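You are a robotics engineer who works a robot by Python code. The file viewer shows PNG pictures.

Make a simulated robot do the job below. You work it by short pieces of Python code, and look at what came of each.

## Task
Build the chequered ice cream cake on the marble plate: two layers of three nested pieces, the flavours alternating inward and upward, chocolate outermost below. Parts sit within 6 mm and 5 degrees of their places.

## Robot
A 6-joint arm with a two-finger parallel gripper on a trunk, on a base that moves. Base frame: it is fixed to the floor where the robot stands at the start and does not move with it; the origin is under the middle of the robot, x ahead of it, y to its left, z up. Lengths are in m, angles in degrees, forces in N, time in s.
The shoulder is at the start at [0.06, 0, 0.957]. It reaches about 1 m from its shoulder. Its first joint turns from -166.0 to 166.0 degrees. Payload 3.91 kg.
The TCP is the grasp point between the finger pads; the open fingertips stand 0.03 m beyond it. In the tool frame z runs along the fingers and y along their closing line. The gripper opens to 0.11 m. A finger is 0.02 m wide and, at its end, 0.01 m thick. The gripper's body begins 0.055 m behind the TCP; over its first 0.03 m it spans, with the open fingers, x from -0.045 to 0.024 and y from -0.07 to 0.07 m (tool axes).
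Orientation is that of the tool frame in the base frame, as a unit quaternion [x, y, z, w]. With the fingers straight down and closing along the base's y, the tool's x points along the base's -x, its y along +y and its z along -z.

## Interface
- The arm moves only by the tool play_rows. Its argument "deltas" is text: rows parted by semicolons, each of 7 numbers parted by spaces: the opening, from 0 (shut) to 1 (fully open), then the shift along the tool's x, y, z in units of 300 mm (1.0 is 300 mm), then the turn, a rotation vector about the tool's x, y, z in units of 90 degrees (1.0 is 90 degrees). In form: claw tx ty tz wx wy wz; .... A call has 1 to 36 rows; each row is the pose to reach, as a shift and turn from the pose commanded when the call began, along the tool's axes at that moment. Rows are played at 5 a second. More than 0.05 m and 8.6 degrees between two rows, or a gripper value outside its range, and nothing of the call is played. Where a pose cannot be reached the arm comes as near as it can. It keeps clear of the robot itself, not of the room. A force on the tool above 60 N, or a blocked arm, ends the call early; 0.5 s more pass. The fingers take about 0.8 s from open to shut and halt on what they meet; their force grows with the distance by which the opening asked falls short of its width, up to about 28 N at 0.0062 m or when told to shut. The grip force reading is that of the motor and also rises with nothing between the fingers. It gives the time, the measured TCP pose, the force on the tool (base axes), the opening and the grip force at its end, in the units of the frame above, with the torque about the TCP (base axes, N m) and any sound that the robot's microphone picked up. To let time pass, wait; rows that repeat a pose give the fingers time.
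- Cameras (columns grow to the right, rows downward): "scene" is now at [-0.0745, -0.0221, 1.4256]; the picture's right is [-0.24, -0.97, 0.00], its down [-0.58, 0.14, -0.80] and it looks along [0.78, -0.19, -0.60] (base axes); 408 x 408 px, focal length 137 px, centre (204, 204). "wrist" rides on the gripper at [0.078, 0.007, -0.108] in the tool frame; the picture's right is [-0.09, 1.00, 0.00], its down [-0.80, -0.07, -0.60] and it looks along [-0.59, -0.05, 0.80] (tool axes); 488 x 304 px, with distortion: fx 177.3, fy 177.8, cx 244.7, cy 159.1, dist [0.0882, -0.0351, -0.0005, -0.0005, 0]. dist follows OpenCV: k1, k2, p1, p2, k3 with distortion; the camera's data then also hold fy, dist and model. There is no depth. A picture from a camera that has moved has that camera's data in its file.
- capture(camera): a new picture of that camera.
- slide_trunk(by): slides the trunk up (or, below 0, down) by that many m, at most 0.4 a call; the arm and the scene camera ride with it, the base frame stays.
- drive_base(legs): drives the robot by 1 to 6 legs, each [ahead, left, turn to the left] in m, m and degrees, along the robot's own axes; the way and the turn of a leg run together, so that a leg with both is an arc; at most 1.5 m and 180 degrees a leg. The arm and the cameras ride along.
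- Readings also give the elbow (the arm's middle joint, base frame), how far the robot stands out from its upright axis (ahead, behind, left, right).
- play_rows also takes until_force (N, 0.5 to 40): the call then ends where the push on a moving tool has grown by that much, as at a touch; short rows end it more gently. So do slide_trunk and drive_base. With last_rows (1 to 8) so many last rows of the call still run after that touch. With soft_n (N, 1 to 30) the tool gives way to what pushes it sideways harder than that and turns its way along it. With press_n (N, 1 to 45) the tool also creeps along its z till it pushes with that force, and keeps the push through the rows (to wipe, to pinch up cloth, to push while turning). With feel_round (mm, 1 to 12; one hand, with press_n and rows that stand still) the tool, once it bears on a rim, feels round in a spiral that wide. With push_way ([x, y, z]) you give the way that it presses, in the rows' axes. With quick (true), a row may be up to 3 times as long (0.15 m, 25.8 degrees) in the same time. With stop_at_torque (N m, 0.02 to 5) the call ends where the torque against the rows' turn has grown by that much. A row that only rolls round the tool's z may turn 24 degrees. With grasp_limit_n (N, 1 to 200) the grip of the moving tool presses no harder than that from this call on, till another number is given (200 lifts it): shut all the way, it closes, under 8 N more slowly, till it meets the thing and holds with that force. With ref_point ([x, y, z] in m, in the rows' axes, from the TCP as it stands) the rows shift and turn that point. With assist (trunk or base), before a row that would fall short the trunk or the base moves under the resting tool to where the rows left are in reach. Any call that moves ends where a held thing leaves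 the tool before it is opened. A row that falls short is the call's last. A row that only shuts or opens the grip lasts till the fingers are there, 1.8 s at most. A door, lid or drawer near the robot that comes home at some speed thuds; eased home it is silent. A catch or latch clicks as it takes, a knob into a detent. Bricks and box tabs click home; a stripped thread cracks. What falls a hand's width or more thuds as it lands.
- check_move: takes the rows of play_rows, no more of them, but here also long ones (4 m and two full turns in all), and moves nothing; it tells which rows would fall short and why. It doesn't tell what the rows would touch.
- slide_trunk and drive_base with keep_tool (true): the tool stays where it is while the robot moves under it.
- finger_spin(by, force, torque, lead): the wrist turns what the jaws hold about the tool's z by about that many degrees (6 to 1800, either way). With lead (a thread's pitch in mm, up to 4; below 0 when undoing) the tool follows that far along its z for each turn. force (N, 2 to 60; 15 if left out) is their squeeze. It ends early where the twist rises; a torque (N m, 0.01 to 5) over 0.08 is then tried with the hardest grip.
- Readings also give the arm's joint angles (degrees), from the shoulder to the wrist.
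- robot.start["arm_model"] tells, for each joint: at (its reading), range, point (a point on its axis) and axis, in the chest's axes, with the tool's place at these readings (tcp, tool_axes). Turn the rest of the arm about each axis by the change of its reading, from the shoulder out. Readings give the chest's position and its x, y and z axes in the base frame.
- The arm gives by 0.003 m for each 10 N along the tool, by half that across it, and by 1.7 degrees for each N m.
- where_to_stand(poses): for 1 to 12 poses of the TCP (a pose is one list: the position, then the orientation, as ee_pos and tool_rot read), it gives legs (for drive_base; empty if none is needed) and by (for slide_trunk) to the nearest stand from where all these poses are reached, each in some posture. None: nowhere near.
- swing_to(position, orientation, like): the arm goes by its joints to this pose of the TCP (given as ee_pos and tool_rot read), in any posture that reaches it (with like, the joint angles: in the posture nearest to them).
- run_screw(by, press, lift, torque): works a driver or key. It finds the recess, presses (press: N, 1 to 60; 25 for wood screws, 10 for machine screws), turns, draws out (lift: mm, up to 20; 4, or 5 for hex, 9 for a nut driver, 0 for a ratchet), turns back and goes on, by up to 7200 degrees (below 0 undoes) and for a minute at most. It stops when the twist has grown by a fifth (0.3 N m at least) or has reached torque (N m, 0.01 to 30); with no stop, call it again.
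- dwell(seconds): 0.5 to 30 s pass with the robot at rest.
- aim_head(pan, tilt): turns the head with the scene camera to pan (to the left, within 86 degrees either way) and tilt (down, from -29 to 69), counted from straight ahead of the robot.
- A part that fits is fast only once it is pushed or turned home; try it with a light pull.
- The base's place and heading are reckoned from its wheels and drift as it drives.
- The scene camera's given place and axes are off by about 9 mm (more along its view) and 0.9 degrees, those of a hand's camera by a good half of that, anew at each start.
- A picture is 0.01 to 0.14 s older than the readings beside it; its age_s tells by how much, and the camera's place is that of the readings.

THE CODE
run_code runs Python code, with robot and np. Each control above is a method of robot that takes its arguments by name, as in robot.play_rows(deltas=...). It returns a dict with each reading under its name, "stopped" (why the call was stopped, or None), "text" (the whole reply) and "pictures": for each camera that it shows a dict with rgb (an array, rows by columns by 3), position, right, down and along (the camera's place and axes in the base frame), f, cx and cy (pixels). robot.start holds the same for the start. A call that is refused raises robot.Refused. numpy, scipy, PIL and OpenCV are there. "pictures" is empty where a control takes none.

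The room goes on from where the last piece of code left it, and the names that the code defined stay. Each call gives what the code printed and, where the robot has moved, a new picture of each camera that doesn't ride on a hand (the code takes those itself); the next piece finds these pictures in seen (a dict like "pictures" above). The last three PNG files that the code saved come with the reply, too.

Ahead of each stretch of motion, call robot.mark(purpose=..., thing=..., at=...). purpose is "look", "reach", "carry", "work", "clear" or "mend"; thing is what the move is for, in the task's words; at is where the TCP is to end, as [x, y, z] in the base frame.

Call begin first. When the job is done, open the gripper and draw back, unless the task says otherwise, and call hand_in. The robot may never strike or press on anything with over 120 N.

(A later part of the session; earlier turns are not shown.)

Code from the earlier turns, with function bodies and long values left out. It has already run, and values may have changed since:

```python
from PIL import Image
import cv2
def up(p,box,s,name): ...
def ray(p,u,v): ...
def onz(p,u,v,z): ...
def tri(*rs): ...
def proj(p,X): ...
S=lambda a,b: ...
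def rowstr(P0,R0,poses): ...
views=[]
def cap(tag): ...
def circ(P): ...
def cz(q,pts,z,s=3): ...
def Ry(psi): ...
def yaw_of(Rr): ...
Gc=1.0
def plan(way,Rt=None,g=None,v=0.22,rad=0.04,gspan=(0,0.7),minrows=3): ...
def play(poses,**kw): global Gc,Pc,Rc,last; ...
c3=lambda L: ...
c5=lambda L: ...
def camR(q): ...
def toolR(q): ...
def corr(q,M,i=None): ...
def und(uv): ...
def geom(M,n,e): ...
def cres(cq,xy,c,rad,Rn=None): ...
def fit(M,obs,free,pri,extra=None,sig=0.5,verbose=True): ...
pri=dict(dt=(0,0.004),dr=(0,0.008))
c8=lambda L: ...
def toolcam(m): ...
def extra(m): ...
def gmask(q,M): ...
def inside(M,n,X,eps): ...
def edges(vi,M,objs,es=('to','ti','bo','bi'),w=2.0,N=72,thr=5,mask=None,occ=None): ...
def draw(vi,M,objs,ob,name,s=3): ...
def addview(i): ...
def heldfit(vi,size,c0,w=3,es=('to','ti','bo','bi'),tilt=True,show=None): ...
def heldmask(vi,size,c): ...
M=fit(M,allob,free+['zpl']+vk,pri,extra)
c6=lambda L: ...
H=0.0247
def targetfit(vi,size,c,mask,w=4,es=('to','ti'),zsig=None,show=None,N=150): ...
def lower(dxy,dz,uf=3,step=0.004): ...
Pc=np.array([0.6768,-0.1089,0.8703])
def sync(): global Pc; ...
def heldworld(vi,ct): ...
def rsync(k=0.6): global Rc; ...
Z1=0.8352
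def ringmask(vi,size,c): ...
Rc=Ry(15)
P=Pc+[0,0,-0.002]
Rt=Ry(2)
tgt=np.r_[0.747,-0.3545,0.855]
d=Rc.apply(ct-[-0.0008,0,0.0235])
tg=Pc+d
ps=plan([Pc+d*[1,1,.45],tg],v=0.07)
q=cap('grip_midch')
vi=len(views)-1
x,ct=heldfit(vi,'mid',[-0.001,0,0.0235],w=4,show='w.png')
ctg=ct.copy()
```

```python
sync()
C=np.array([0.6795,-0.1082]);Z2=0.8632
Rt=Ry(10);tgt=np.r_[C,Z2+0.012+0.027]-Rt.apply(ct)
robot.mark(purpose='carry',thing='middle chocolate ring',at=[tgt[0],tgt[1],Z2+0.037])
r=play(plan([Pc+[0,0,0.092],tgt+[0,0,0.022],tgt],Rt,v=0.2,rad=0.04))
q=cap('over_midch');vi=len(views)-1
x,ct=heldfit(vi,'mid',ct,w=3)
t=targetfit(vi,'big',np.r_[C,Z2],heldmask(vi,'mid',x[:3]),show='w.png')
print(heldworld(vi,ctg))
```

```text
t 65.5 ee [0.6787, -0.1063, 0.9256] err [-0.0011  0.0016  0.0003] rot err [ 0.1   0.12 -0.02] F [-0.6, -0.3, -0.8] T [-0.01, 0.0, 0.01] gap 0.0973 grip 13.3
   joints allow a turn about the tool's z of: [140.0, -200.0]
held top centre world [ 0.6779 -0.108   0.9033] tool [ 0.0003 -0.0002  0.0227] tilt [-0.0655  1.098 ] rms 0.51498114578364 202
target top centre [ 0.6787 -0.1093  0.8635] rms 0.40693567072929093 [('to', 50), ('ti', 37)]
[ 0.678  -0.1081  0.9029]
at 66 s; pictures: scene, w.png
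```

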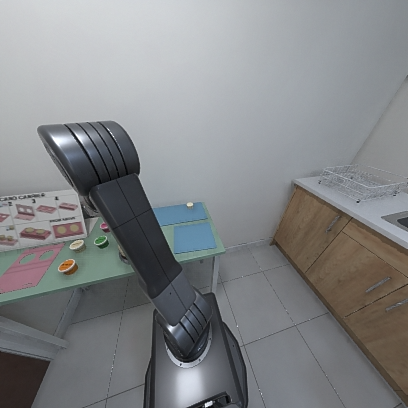

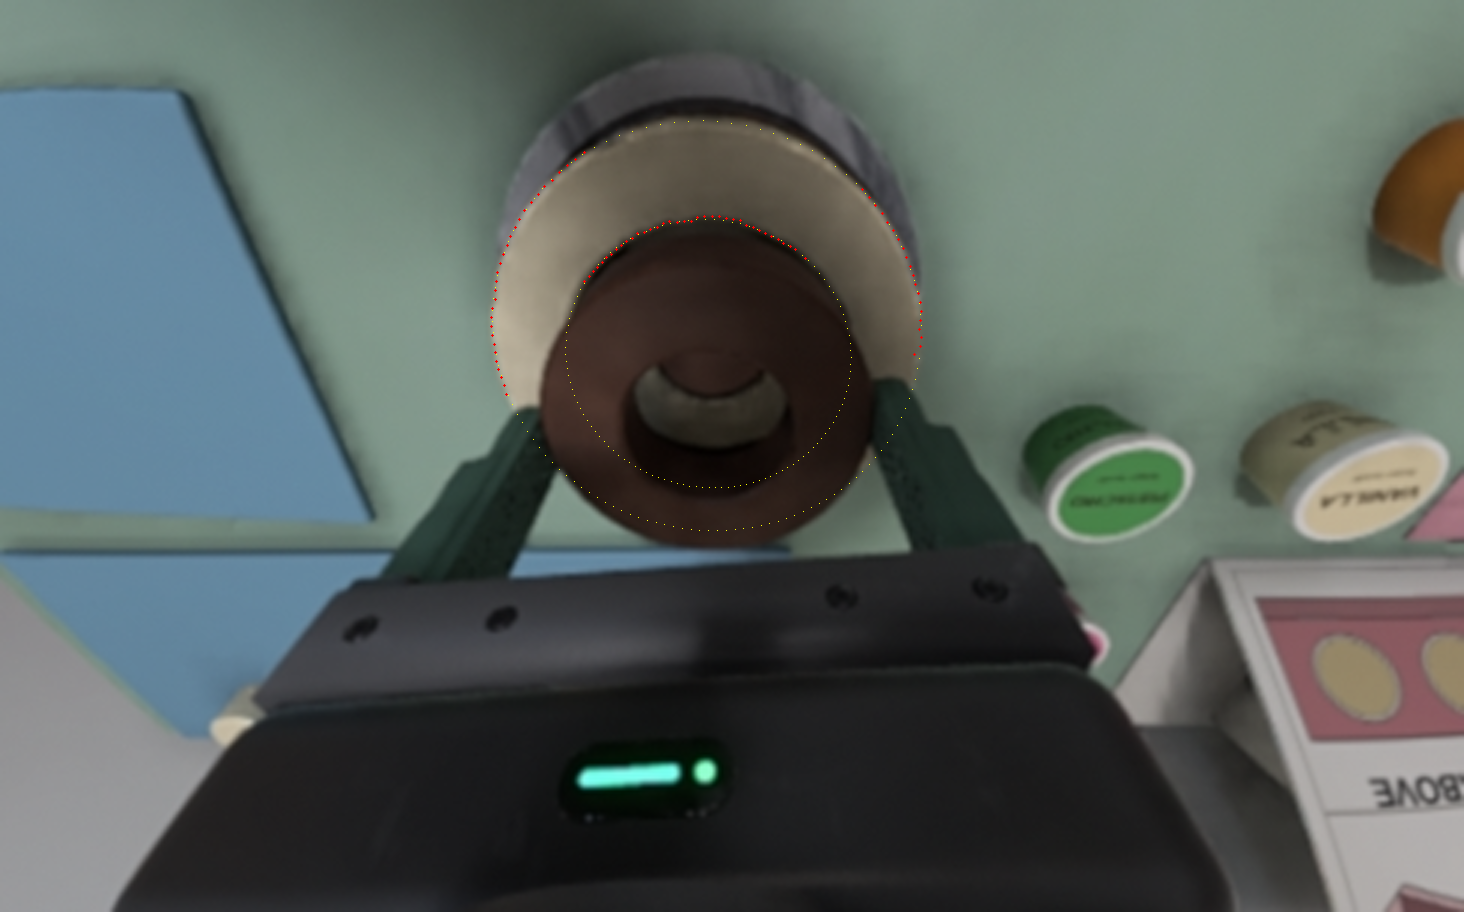

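```python
r=lower([0.0009,-0.001],0.0258)
q=cap('in_midch');vi=len(views)-1
xw=heldworld(vi,ctg);t=targetfit(vi,'big',t,heldmask(vi,'mid',xw),es=('to',));print(xw-t)
```

```text
t 67.4 ee [0.6784, -0.1099, 0.8997] err [-0.0023 -0.001   0.0002] rot err [-0.02  0.23 -0.02] F [0.8, 0.4, -1.0] T [0.02, -0.01, 0.02] gap 0.0973 grip 13.5
   joints allow a turn about the tool's z of: [140.0, -200.0]
target top centre [ 0.68   -0.1078  0.8621] rms 0.4392761374396833 [('to', 65)]
[-0.0002 -0.0016  0.0136]
at 67 s; pictures: scene, w.png
```

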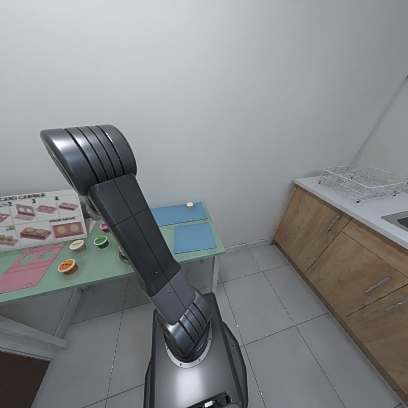

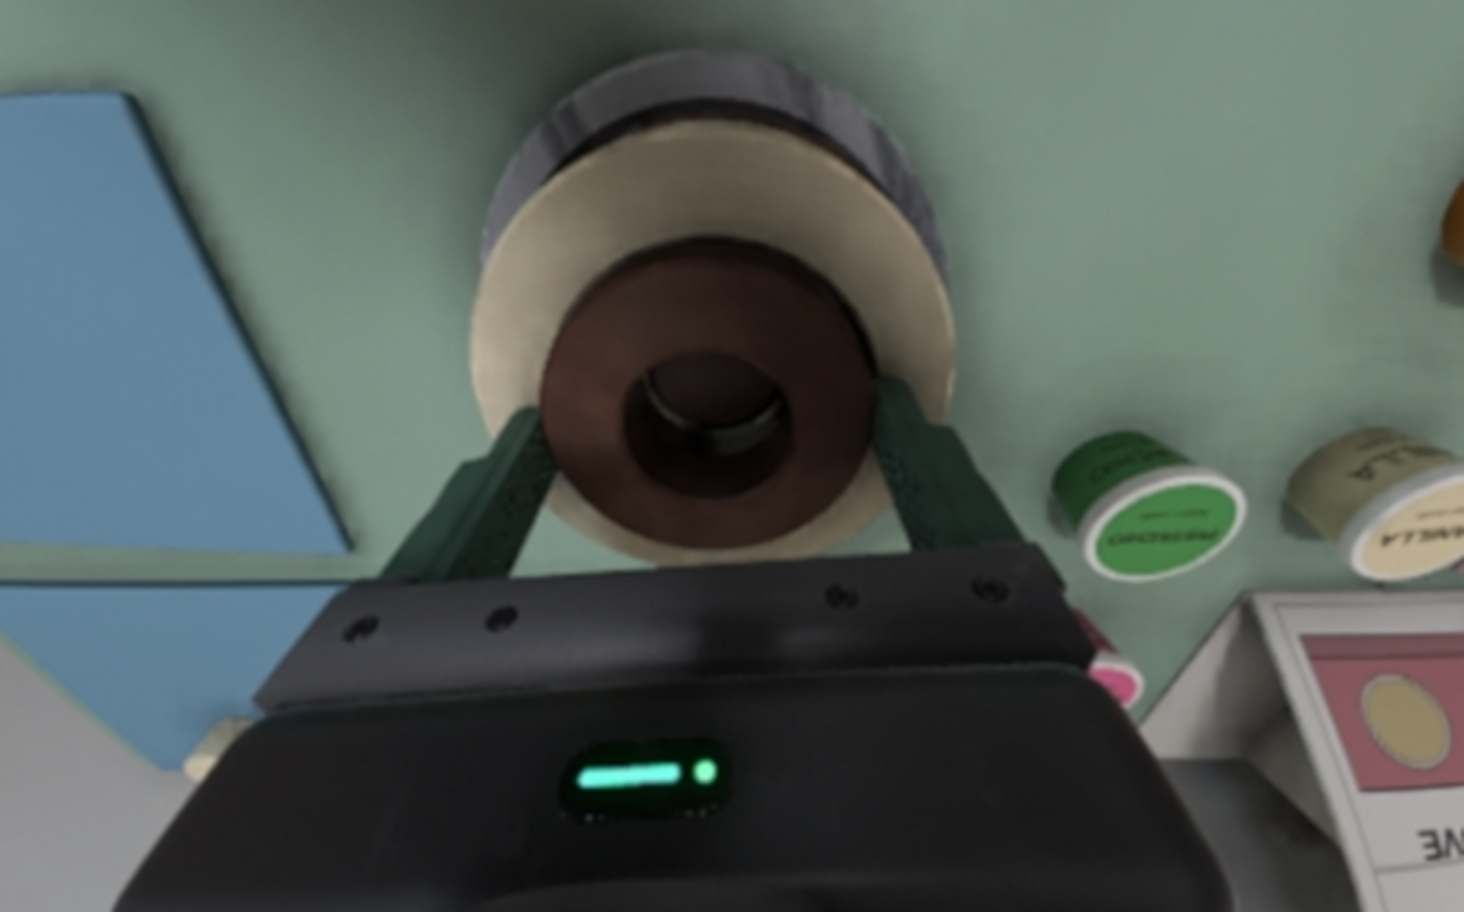

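```python
robot.mark(purpose='clear',thing='middle chocolate ring',at=(Pc+[0,0,0.04]).tolist())
P=Pc+[0,0.0008,-0.0005]
r=play([(0.97,P,Rc),(0.97,P,Rc)])
q=cap('rel_midch');vi=len(views)-1
t=targetfit(vi,'big',t,None,es=('to','ti'))
t2=targetfit(vi,'mid',t,None,es=('ti',),zsig=0.0002)
o=edges(vi,M,['plate'],es=('to',),N=150,w=3,mask=heldmask(vi,'big',t));m2=fit(M,o,['plate'],pri)
g=(255*(q['rgb']/255.)**0.65).astype(np.uint8);up(g,(140,10,340,195),6,'w.png')
```

```text
t 68.4 ee [0.6783, -0.1094, 0.8994] err [-0.0024 -0.0013  0.0004] rot err [ 0.34  0.03 -0.02] F [0.0, -0.5, -0.3] T [-0.05, 0.05, 0.01] gap 0.1065 grip 0.1
   joints allow a turn about the tool's z of: [140.0, -200.0]
target top centre [ 0.6804 -0.109   0.8641] rms 0.6896573950731085 [('to', 62), ('ti', 141)]
target top centre [ 0.6798 -0.1097  0.864 ] rms 0.31928801536264256 [('ti', 148)]
plate [ 0.6808 -0.1106] +- [0.0001 0.0001]
rms px 0.5864766005833915
at 68 s; pictures: scene, w.png
```

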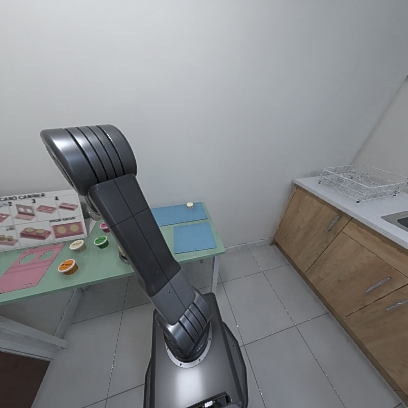

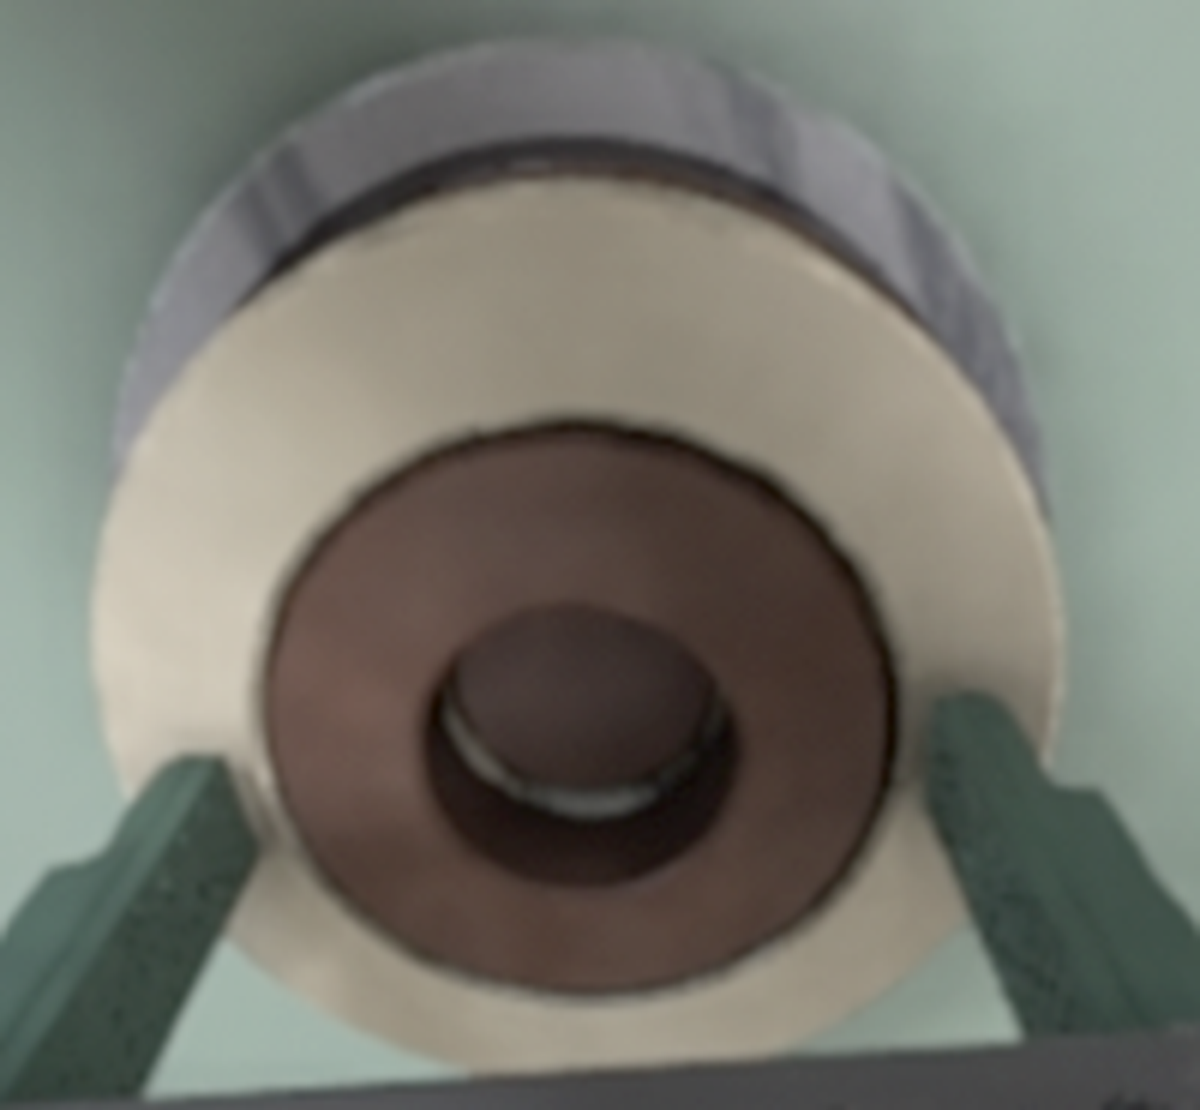

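```python
vrel=vi
cq=corr(q,M);im=cv2.resize(g[100:180,195:280],None,fx=12,fy=12,interpolation=cv2.INTER_CUBIC)
a=np.linspace(0,2*np.pi,80)
for z,rad,col in[(t2[2],M['midi'][0],(255,255,0)),(t2[2]-H,M['midi'][0],(0,255,0)),(t2[2]-0.028,M['smo'][0],(255,0,0))]:
    for u in proj(cq,np.r_[t2[:2],z]+rad*np.c_[np.cos(a),np.sin(a),0*a]): cv2.circle(im,tuple(((u-[195,100]+.5)*12).astype(int).tolist()),2,col,-1)
Image.fromarray(im).save('a.png')
sync();rsync(0.4)
Rt=Ry(-3);tgt=np.r_[M['smva'],0.8555]
robot.mark(purpose='reach',thing='vanilla core',at=tgt.tolist())
r=play(plan([Pc+[0,0,0.04],tgt+[0,0,0.065],tgt+[0,0,0.026]],Rt,0.62,v=0.22,rad=0.035,gspan=(0.3,0.8)))
q=cap('pre_smva');vi=len(views)-1
x,ct=heldfit(vi,'sm',q.setdefault('Rt',toolR(q)).inv().apply(np.r_[M['smva'],0.831]-heldworld(vi,[0,0,0])),w=4,tilt=False,show='w.png')
```

```text
t 73.1 ee [1.0002, -0.4082, 0.8824] err [0.0002 0.0022 0.0009] rot err [-0.11  0.    0.25] F [-0.2, 0.2, -0.4] T [-0.01, -0.03, -0.01] gap 0.0674 grip 0.1
   joints allow a turn about the tool's z of: [160.0, -170.0]
held top centre world [ 0.9999 -0.411   0.8319] tool [ 0.0002 -0.0018  0.0493] tilt [-0. -0.] rms 0.19988531337156035 142
at 73 s; pictures: scene, a.png, w.png
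```

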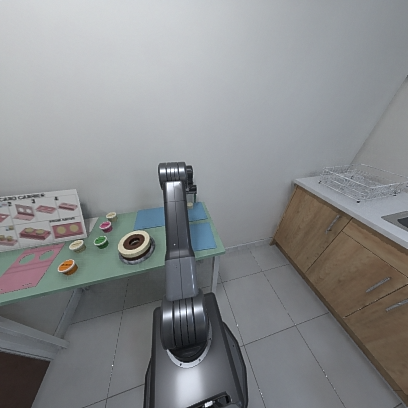

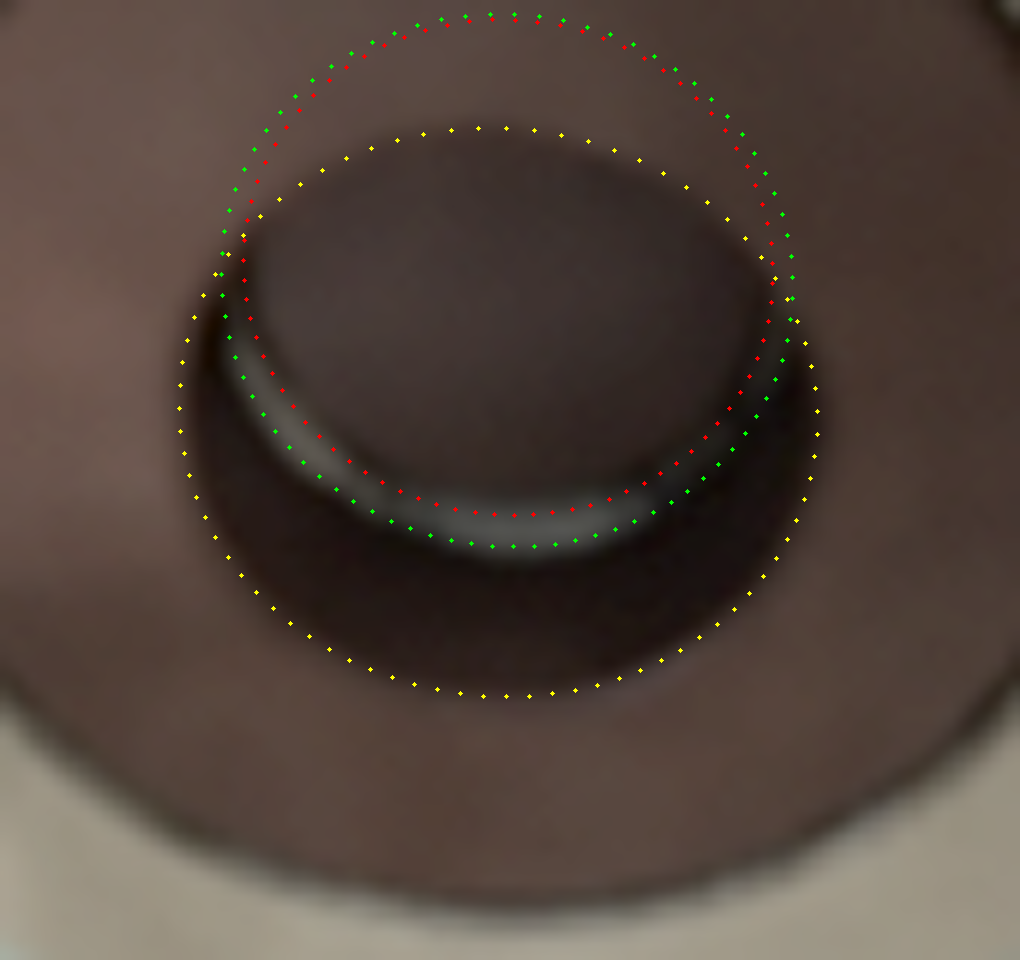

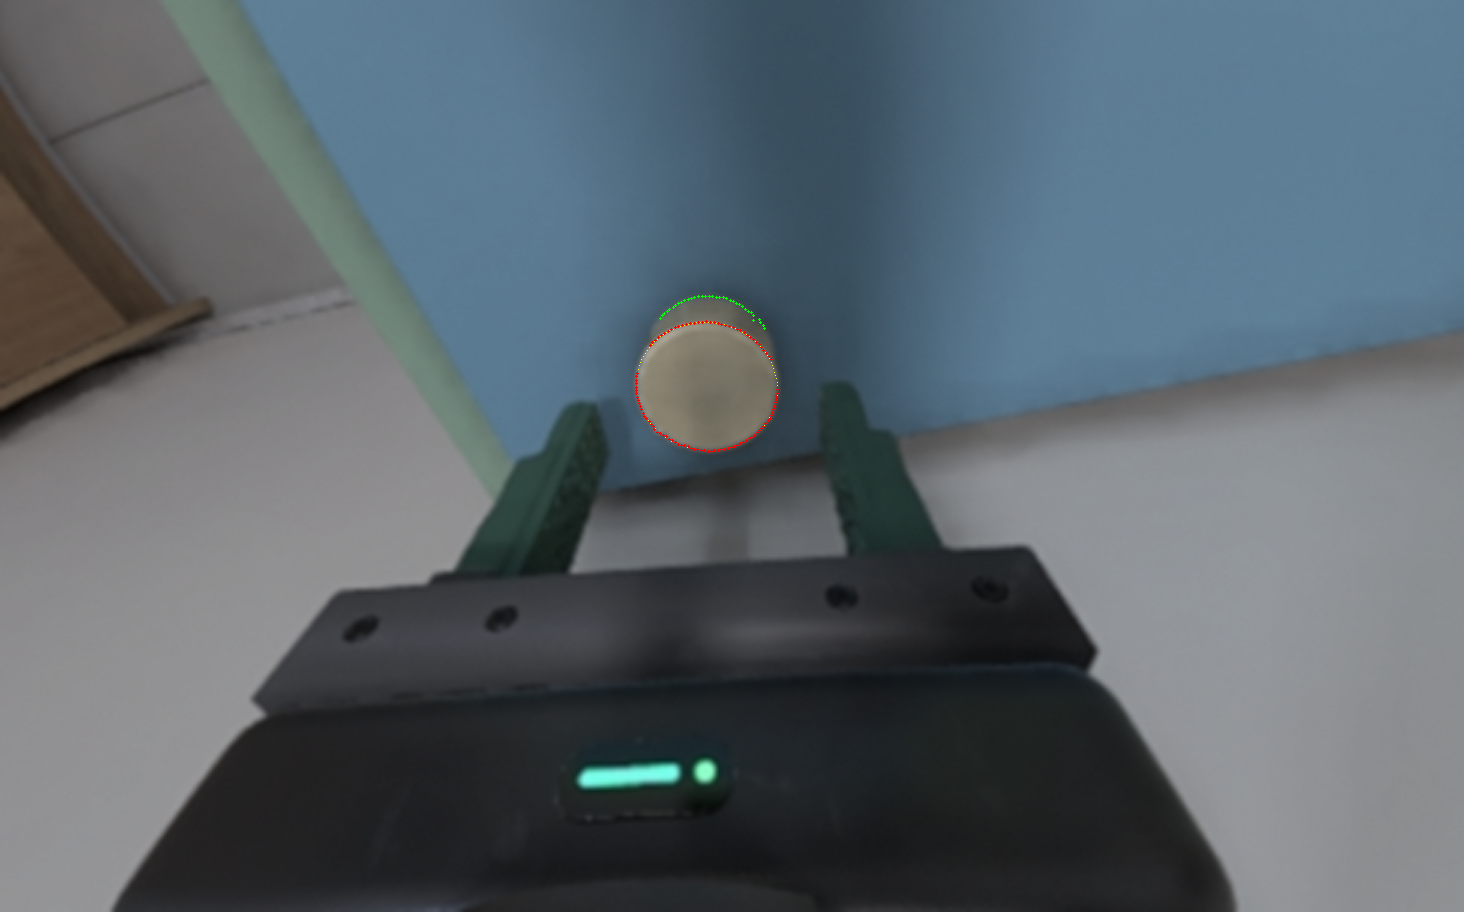

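```python
d=Rc.apply(ct-[-0.0005,0,0.0243]);print(d)
tg=Pc+d
ps=plan([Pc+d*[1,1,.45],tg],v=0.07)
r=play(ps+[(Gc,tg,Rc),(0,tg,Rc)],grasp_limit_n=12)
q=cap('grip_smva');vi=len(views)-1
x,ct=heldfit(vi,'sm',[0,0,0.0243],w=4,tilt=False,show='w.png');ctg=ct.copy()
```

```text
[-0.0008 -0.0018 -0.025 ]
t 75.6 ee [0.9995, -0.4113, 0.8573] err [0.0004 0.0009 0.0008] rot err [-0.11  0.12  0.25] F [1.0, -0.7, -0.3] T [0.0, 0.02, 0.02] gap 0.0467 grip 10.2
   mean force: [-0.02, -0.07, 0.13]
   joints allow a turn about the tool's z of: [160.0, -170.0]
held top centre world [ 0.9996 -0.4104  0.8319] tool [ 0.0006 -0.0002  0.0253] tilt [0. 0.] rms 0.20681373442986 116
at 76 s; pictures: scene, w.png
```

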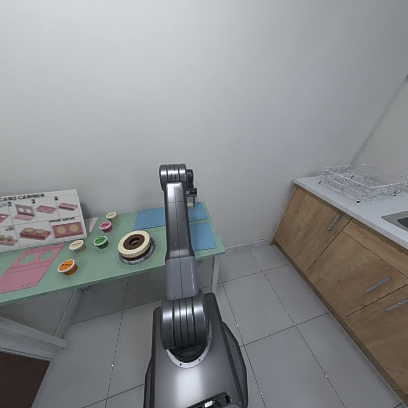

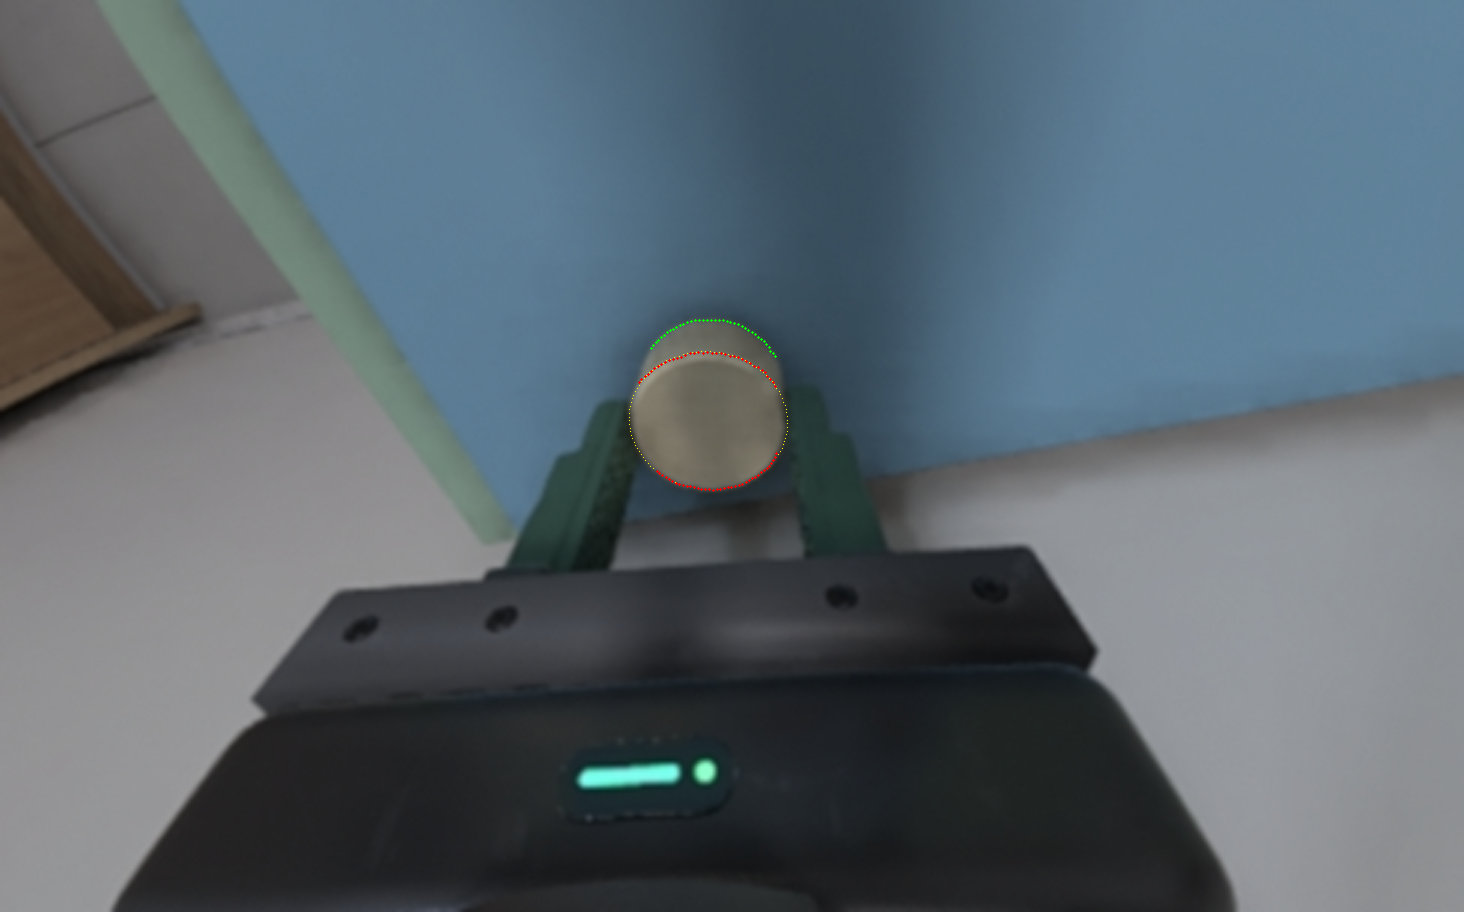

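```python
sync();rsync(0.8)
C=np.array([0.6793,-0.1092])
Rt=Ry(10);tgt=np.r_[C,Z2+0.012+0.027]-Rt.apply(ct)
robot.mark(purpose='carry',thing='vanilla core',at=[tgt[0],tgt[1],Z2+0.037])
r=play(plan([Pc+[0,0,0.07],tgt+[0,0,0.025],tgt],Rt,v=0.2,rad=0.04))
q=cap('over_smva');vi=len(views)-1
x,ct=heldfit(vi,'sm',ct,w=3,tilt=False)
xw=heldworld(vi,ctg);print(xw)
tb=targetfit(vi,'big',np.r_[C,Z2],heldmask(vi,'sm',xw))
t=targetfit(vi,'mid',tb-[0.0006,0.0007,0],heldmask(vi,'sm',xw),es=('ti',),w=2.5,zsig=0.0001,show='w.png')
```

```text
t 80.7 ee [0.6811, -0.1084, 0.9274] err [ 0.0012  0.0005 -0.0001] rot err [ 0.21  0.25 -0.02] F [0.3, -0.5, -0.7] T [-0.02, -0.01, -0.01] gap 0.0467 grip 10.9
   joints allow a turn about the tool's z of: [140.0, -200.0]
held top centre world [ 0.6796 -0.1083  0.9022] tool [0.001  0.0002 0.0247] tilt [0.     0.0001] rms 0.49557655906419507 106
[ 0.6801 -0.1086  0.9016]
target top centre [ 0.6793 -0.1088  0.8633] rms 0.5325340236238415 [('to', 93), ('ti', 75)]
target top centre [ 0.6789 -0.11    0.8633] rms 0.28820176111149476 [('ti', 54)]
at 81 s; pictures: scene, w.png
```

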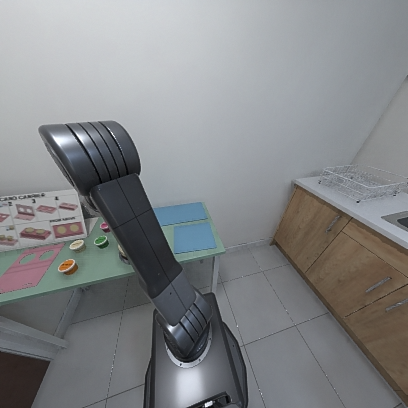

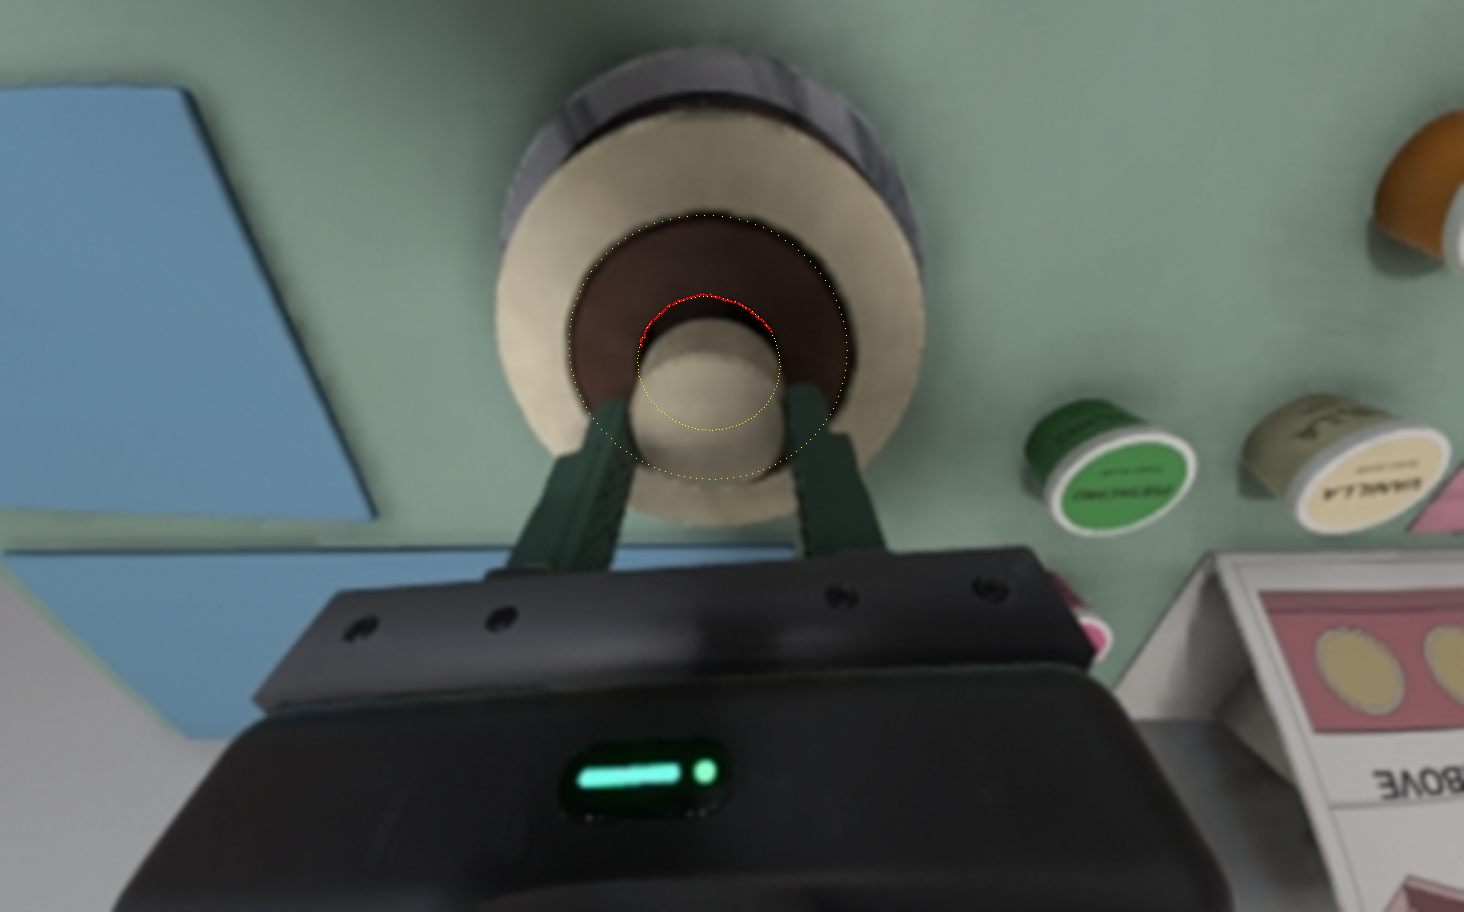

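```python
r=lower([-0.001,-0.0003],0.0272)
q=cap('in_smva');vi=len(views)-1
xw=heldworld(vi,ctg);tb2=targetfit(vi,'big',tb,heldmask(vi,'sm',xw));print(xw-tb2,t-tb)
up(q,(140,10,340,195),6,'w.png')
```

```text
t 82.5 ee [0.68, -0.1075, 0.9014] err [0.0011 0.0017 0.0011] rot err [ 0.09  0.24 -0.02] F [-0.5, -0.1, 0.3] T [-0.03, 0.01, 0.02] gap 0.0467 grip 10.4
   joints allow a turn about the tool's z of: [140.0, -200.0]
target top centre [ 0.6796 -0.1083  0.8639] rms 0.7079257192660837 [('to', 68), ('ti', 98)]
[-0.     -0.0002  0.0112] [-0.0004 -0.0013 -0.    ]
at 82 s; pictures: scene, w.png
```

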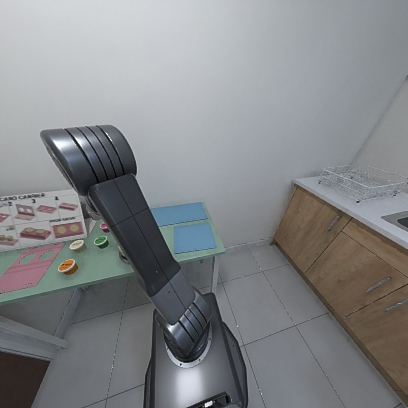

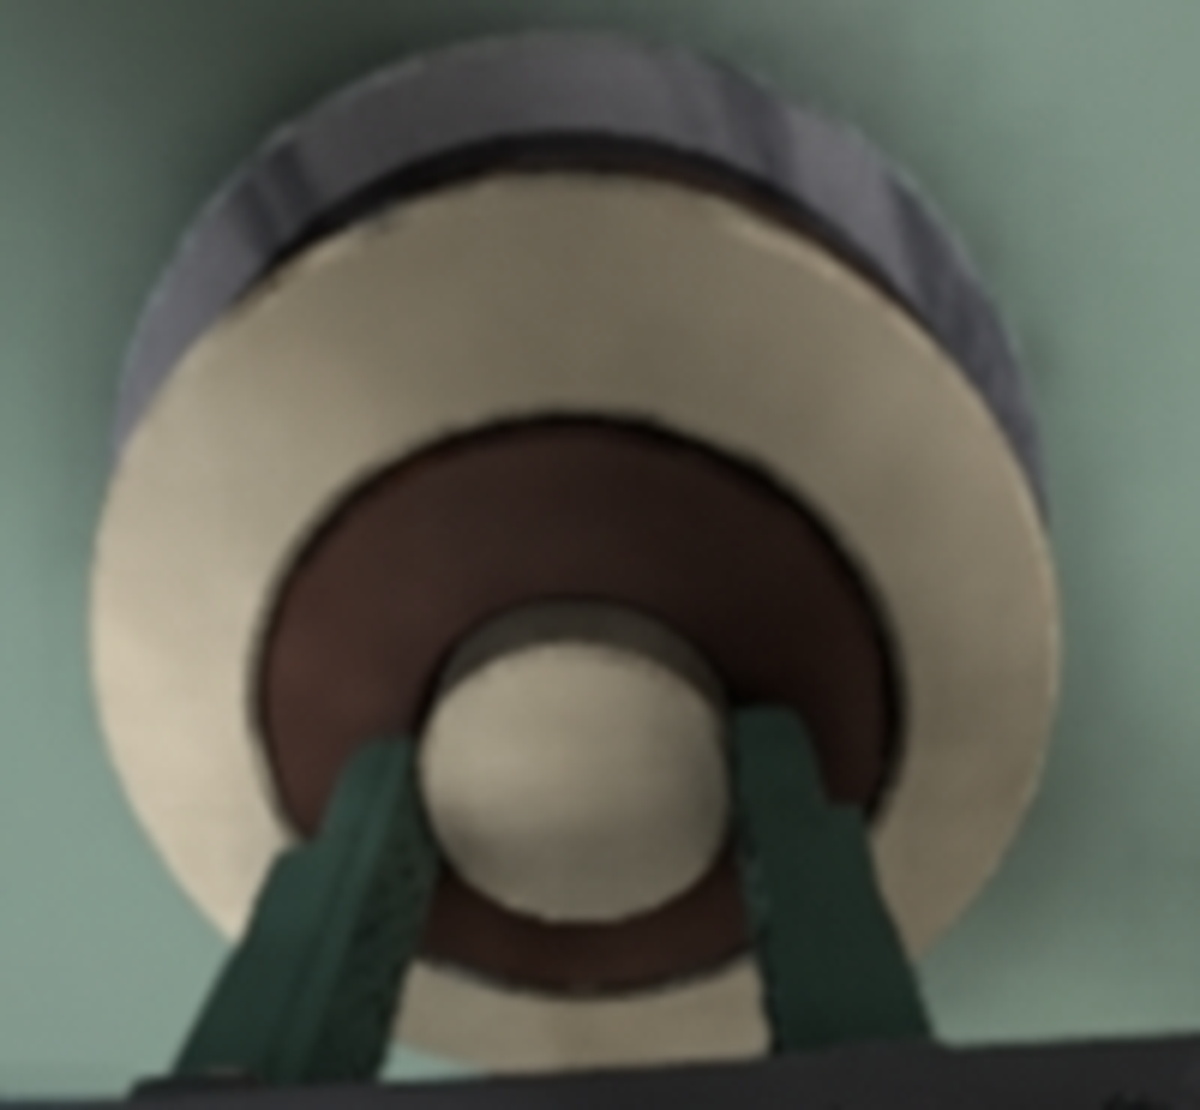

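```python
robot.mark(purpose='clear',thing='vanilla core',at=[0.68,-0.20,1.0])
r=play([(0.53,Pc,Rc)])
q=cap('rel_smva');vi=len(views)-1
tb=targetfit(vi,'big',tb,None,es=('to',))
x,_=heldfit(vi,'sm',[0.0005,0,0.0365],w=3,es=('to',),tilt=False)
g=(255*(q['rgb']/255.)**0.7).astype(np.uint8);up(g,(140,10,340,195),6,'w.png')
```

```text
t 83.2 ee [0.6798, -0.1073, 0.9014] err [0.0009 0.0019 0.0011] rot err [ 0.    0.   -0.24] F [0.3, 0.7, 0.3] T [0.03, 0.03, 0.01] gap 0.0587 grip 0.0
   mean force: [0.02, 0.1, 0.03]
   joints allow a turn about the tool's z of: [140.0, -200.0]
target top centre [ 0.6793 -0.108   0.8646] rms 0.15884379036308252 [('to', 63)]
held top centre world [ 0.6795 -0.1081  0.8651] tool [ 0.0004 -0.0004  0.0368] tilt [ 0. -0.] rms 0.5334950118696998 106
at 83 s; pictures: scene, w.png
```

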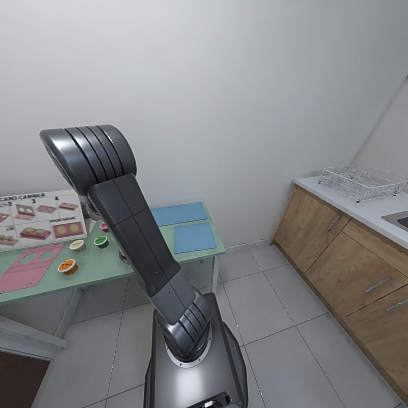

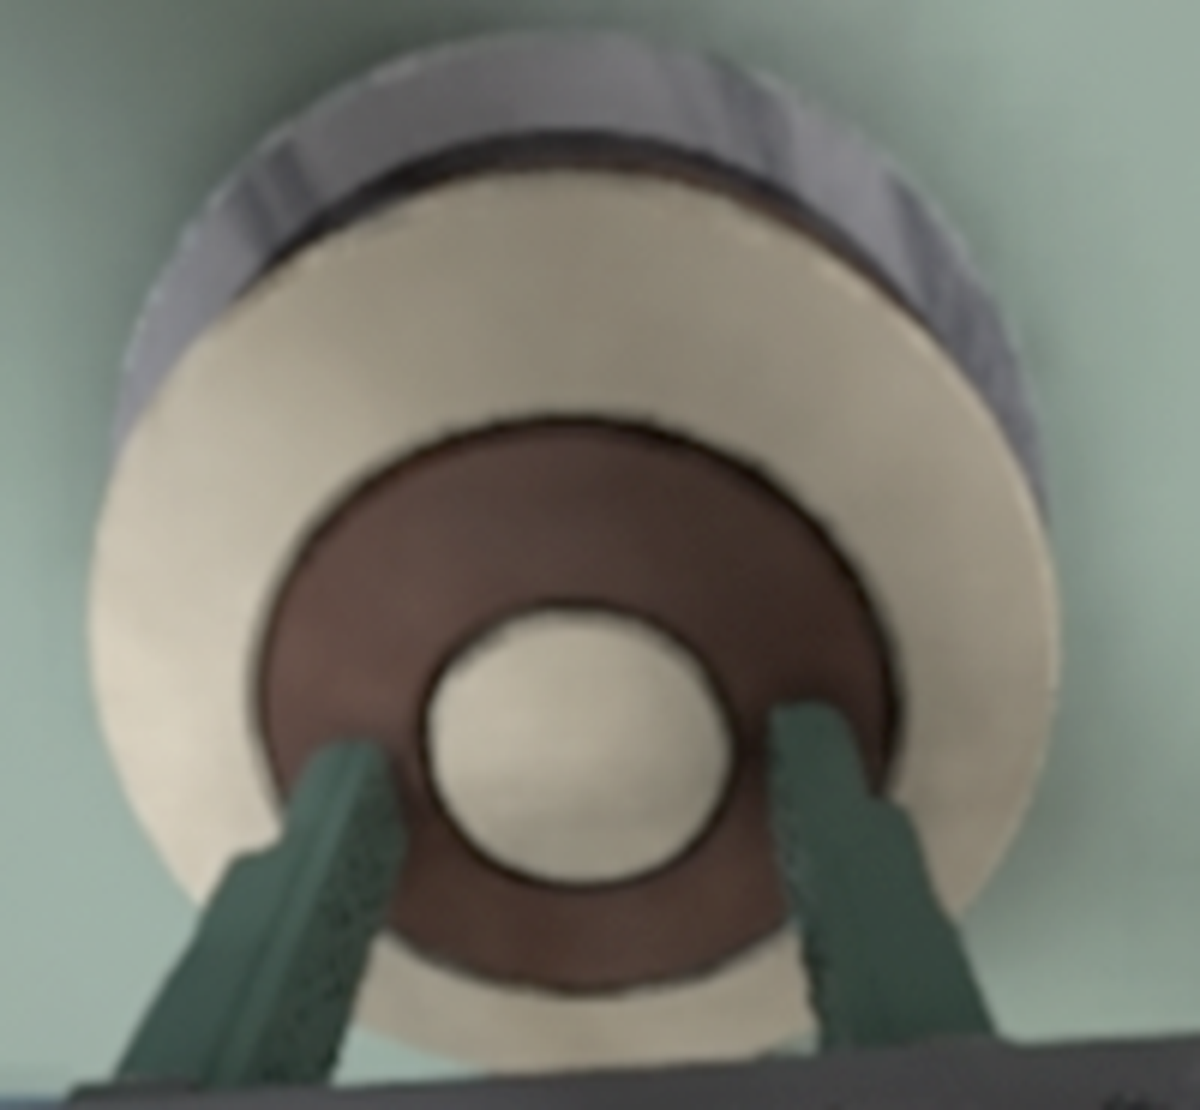

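```python
sync()
robot.mark(purpose='clear',thing='chequered ice cream cake',at=[0.65,-0.26,1.01])
r=play(plan([Pc+[0,0,0.07],[0.65,-0.26,1.01]],Ry(15),1.0,v=0.2,rad=0.035,gspan=(0.3,0.9)))
q=cap('final');vi=len(views)-1
tb=targetfit(vi,'big',tb,None,es=('to','ti'))
x,_=heldfit(vi,'big',q['Rt'].inv().apply(tb-heldworld(vi,[0,0,0])),w=2,es=('to','ti'))
ts=targetfit(vi,'sm',tb,None,es=('to',),w=2,zsig=0.00003)
hm=heldmask(vi,'big',tb)
tl=targetfit(vi,'big',tb-[0,0,0.028],hm,es=('bo',),w=2,zsig=0.00003)
o=edges(vi,M,['plate'],es=('to',),N=150,w=3,mask=hm|heldmask(vi,'big',tb-[0,0,0.028]));m2=fit(M,o,['plate'],pri)
up(robot.capture(camera='scene')['pictures']['scene'],(0,170,240,320),5,'a.png')
```

```text
t 86.2 ee [0.6496, -0.2591, 1.0087] err [-0.0004  0.0009 -0.0013] rot err [ 0.01 -0.11 -0.07] F [-0.3, 0.2, -0.5] T [0.02, -0.04, 0.0] gap 0.1087 grip 0.1
   joints allow a turn about the tool's z of: [160.0, -180.0]
target top centre [ 0.6801 -0.1087  0.8628] rms 0.21554329571894423 [('to', 101), ('ti', 81)]
held top centre world [ 0.6802 -0.1085  0.8626] tool [-0.0677  0.139   0.1456] tilt [ 0.0229 -0.3912] rms 0.20437122055540877 148
target top centre [ 0.6809 -0.1084  0.8628] rms 0.1857135408247405 [('to', 73)]
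target top centre [ 0.6796 -0.1124  0.8348] rms 0.8670305855918156 [('bo', 36)]
plate [ 0.6823 -0.1083] +- [0.0001 0.0002]
rms px 0.5614508689869682
at 86 s; pictures: scene, w.png, a.png
```

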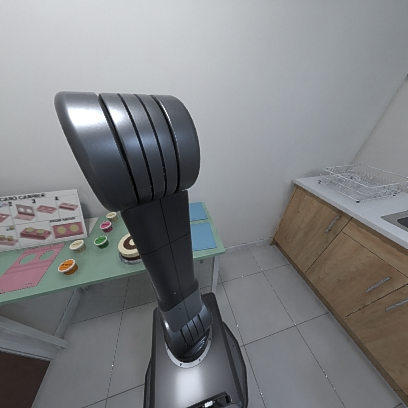

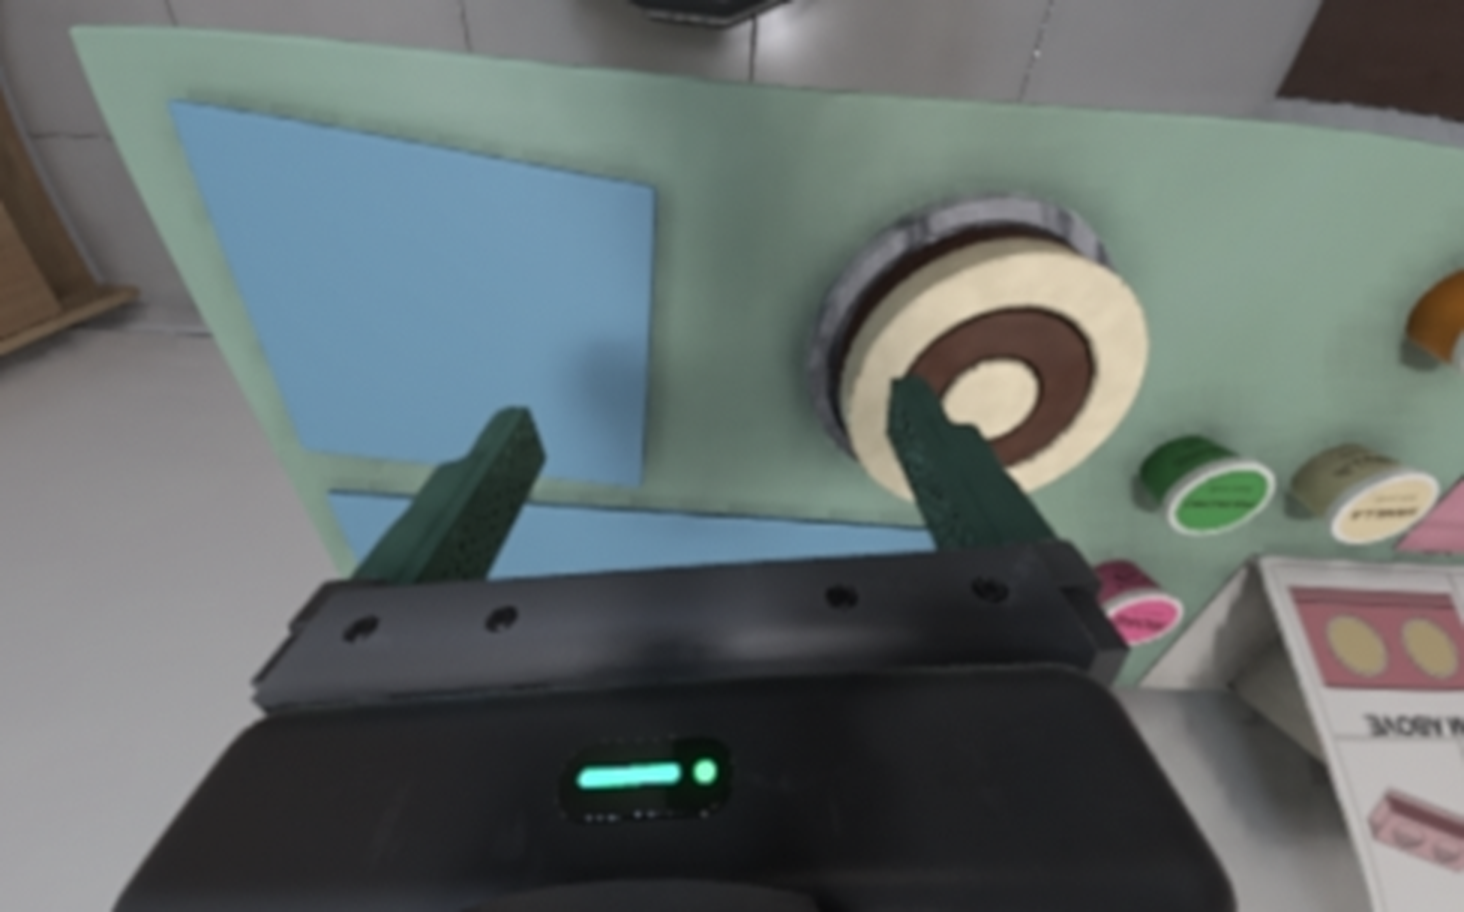

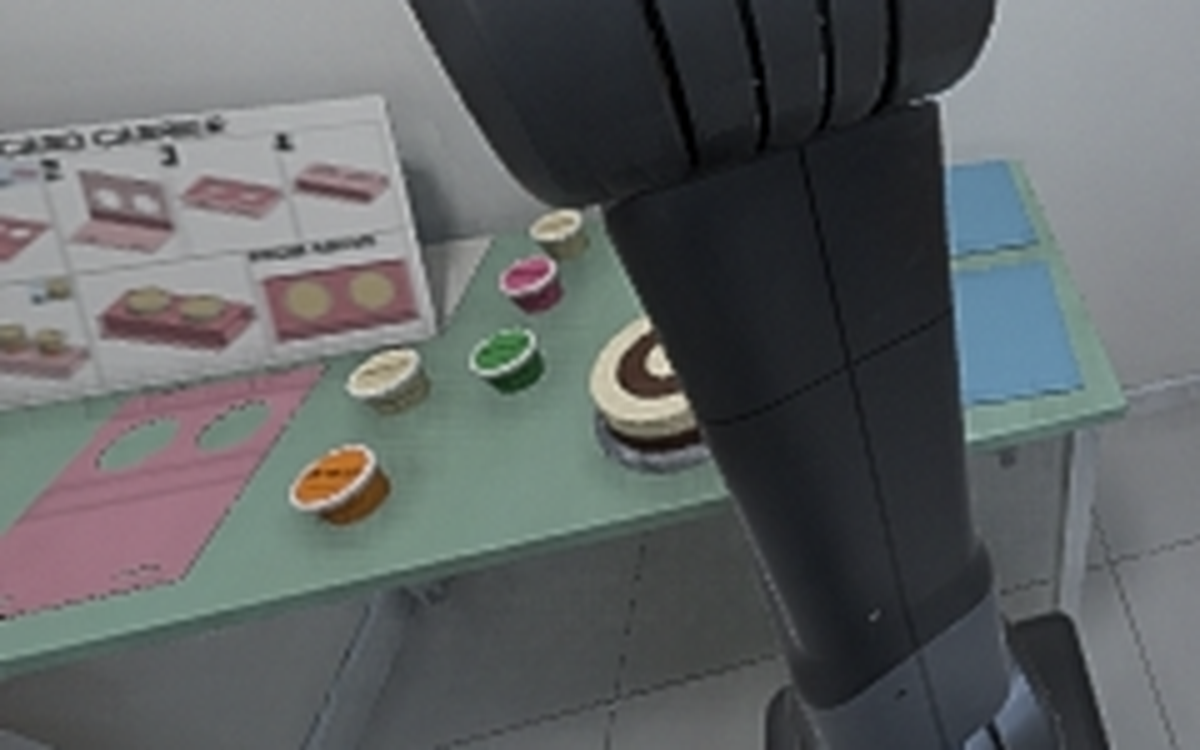

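Request:
hand_in()

```text
Handed in.
```

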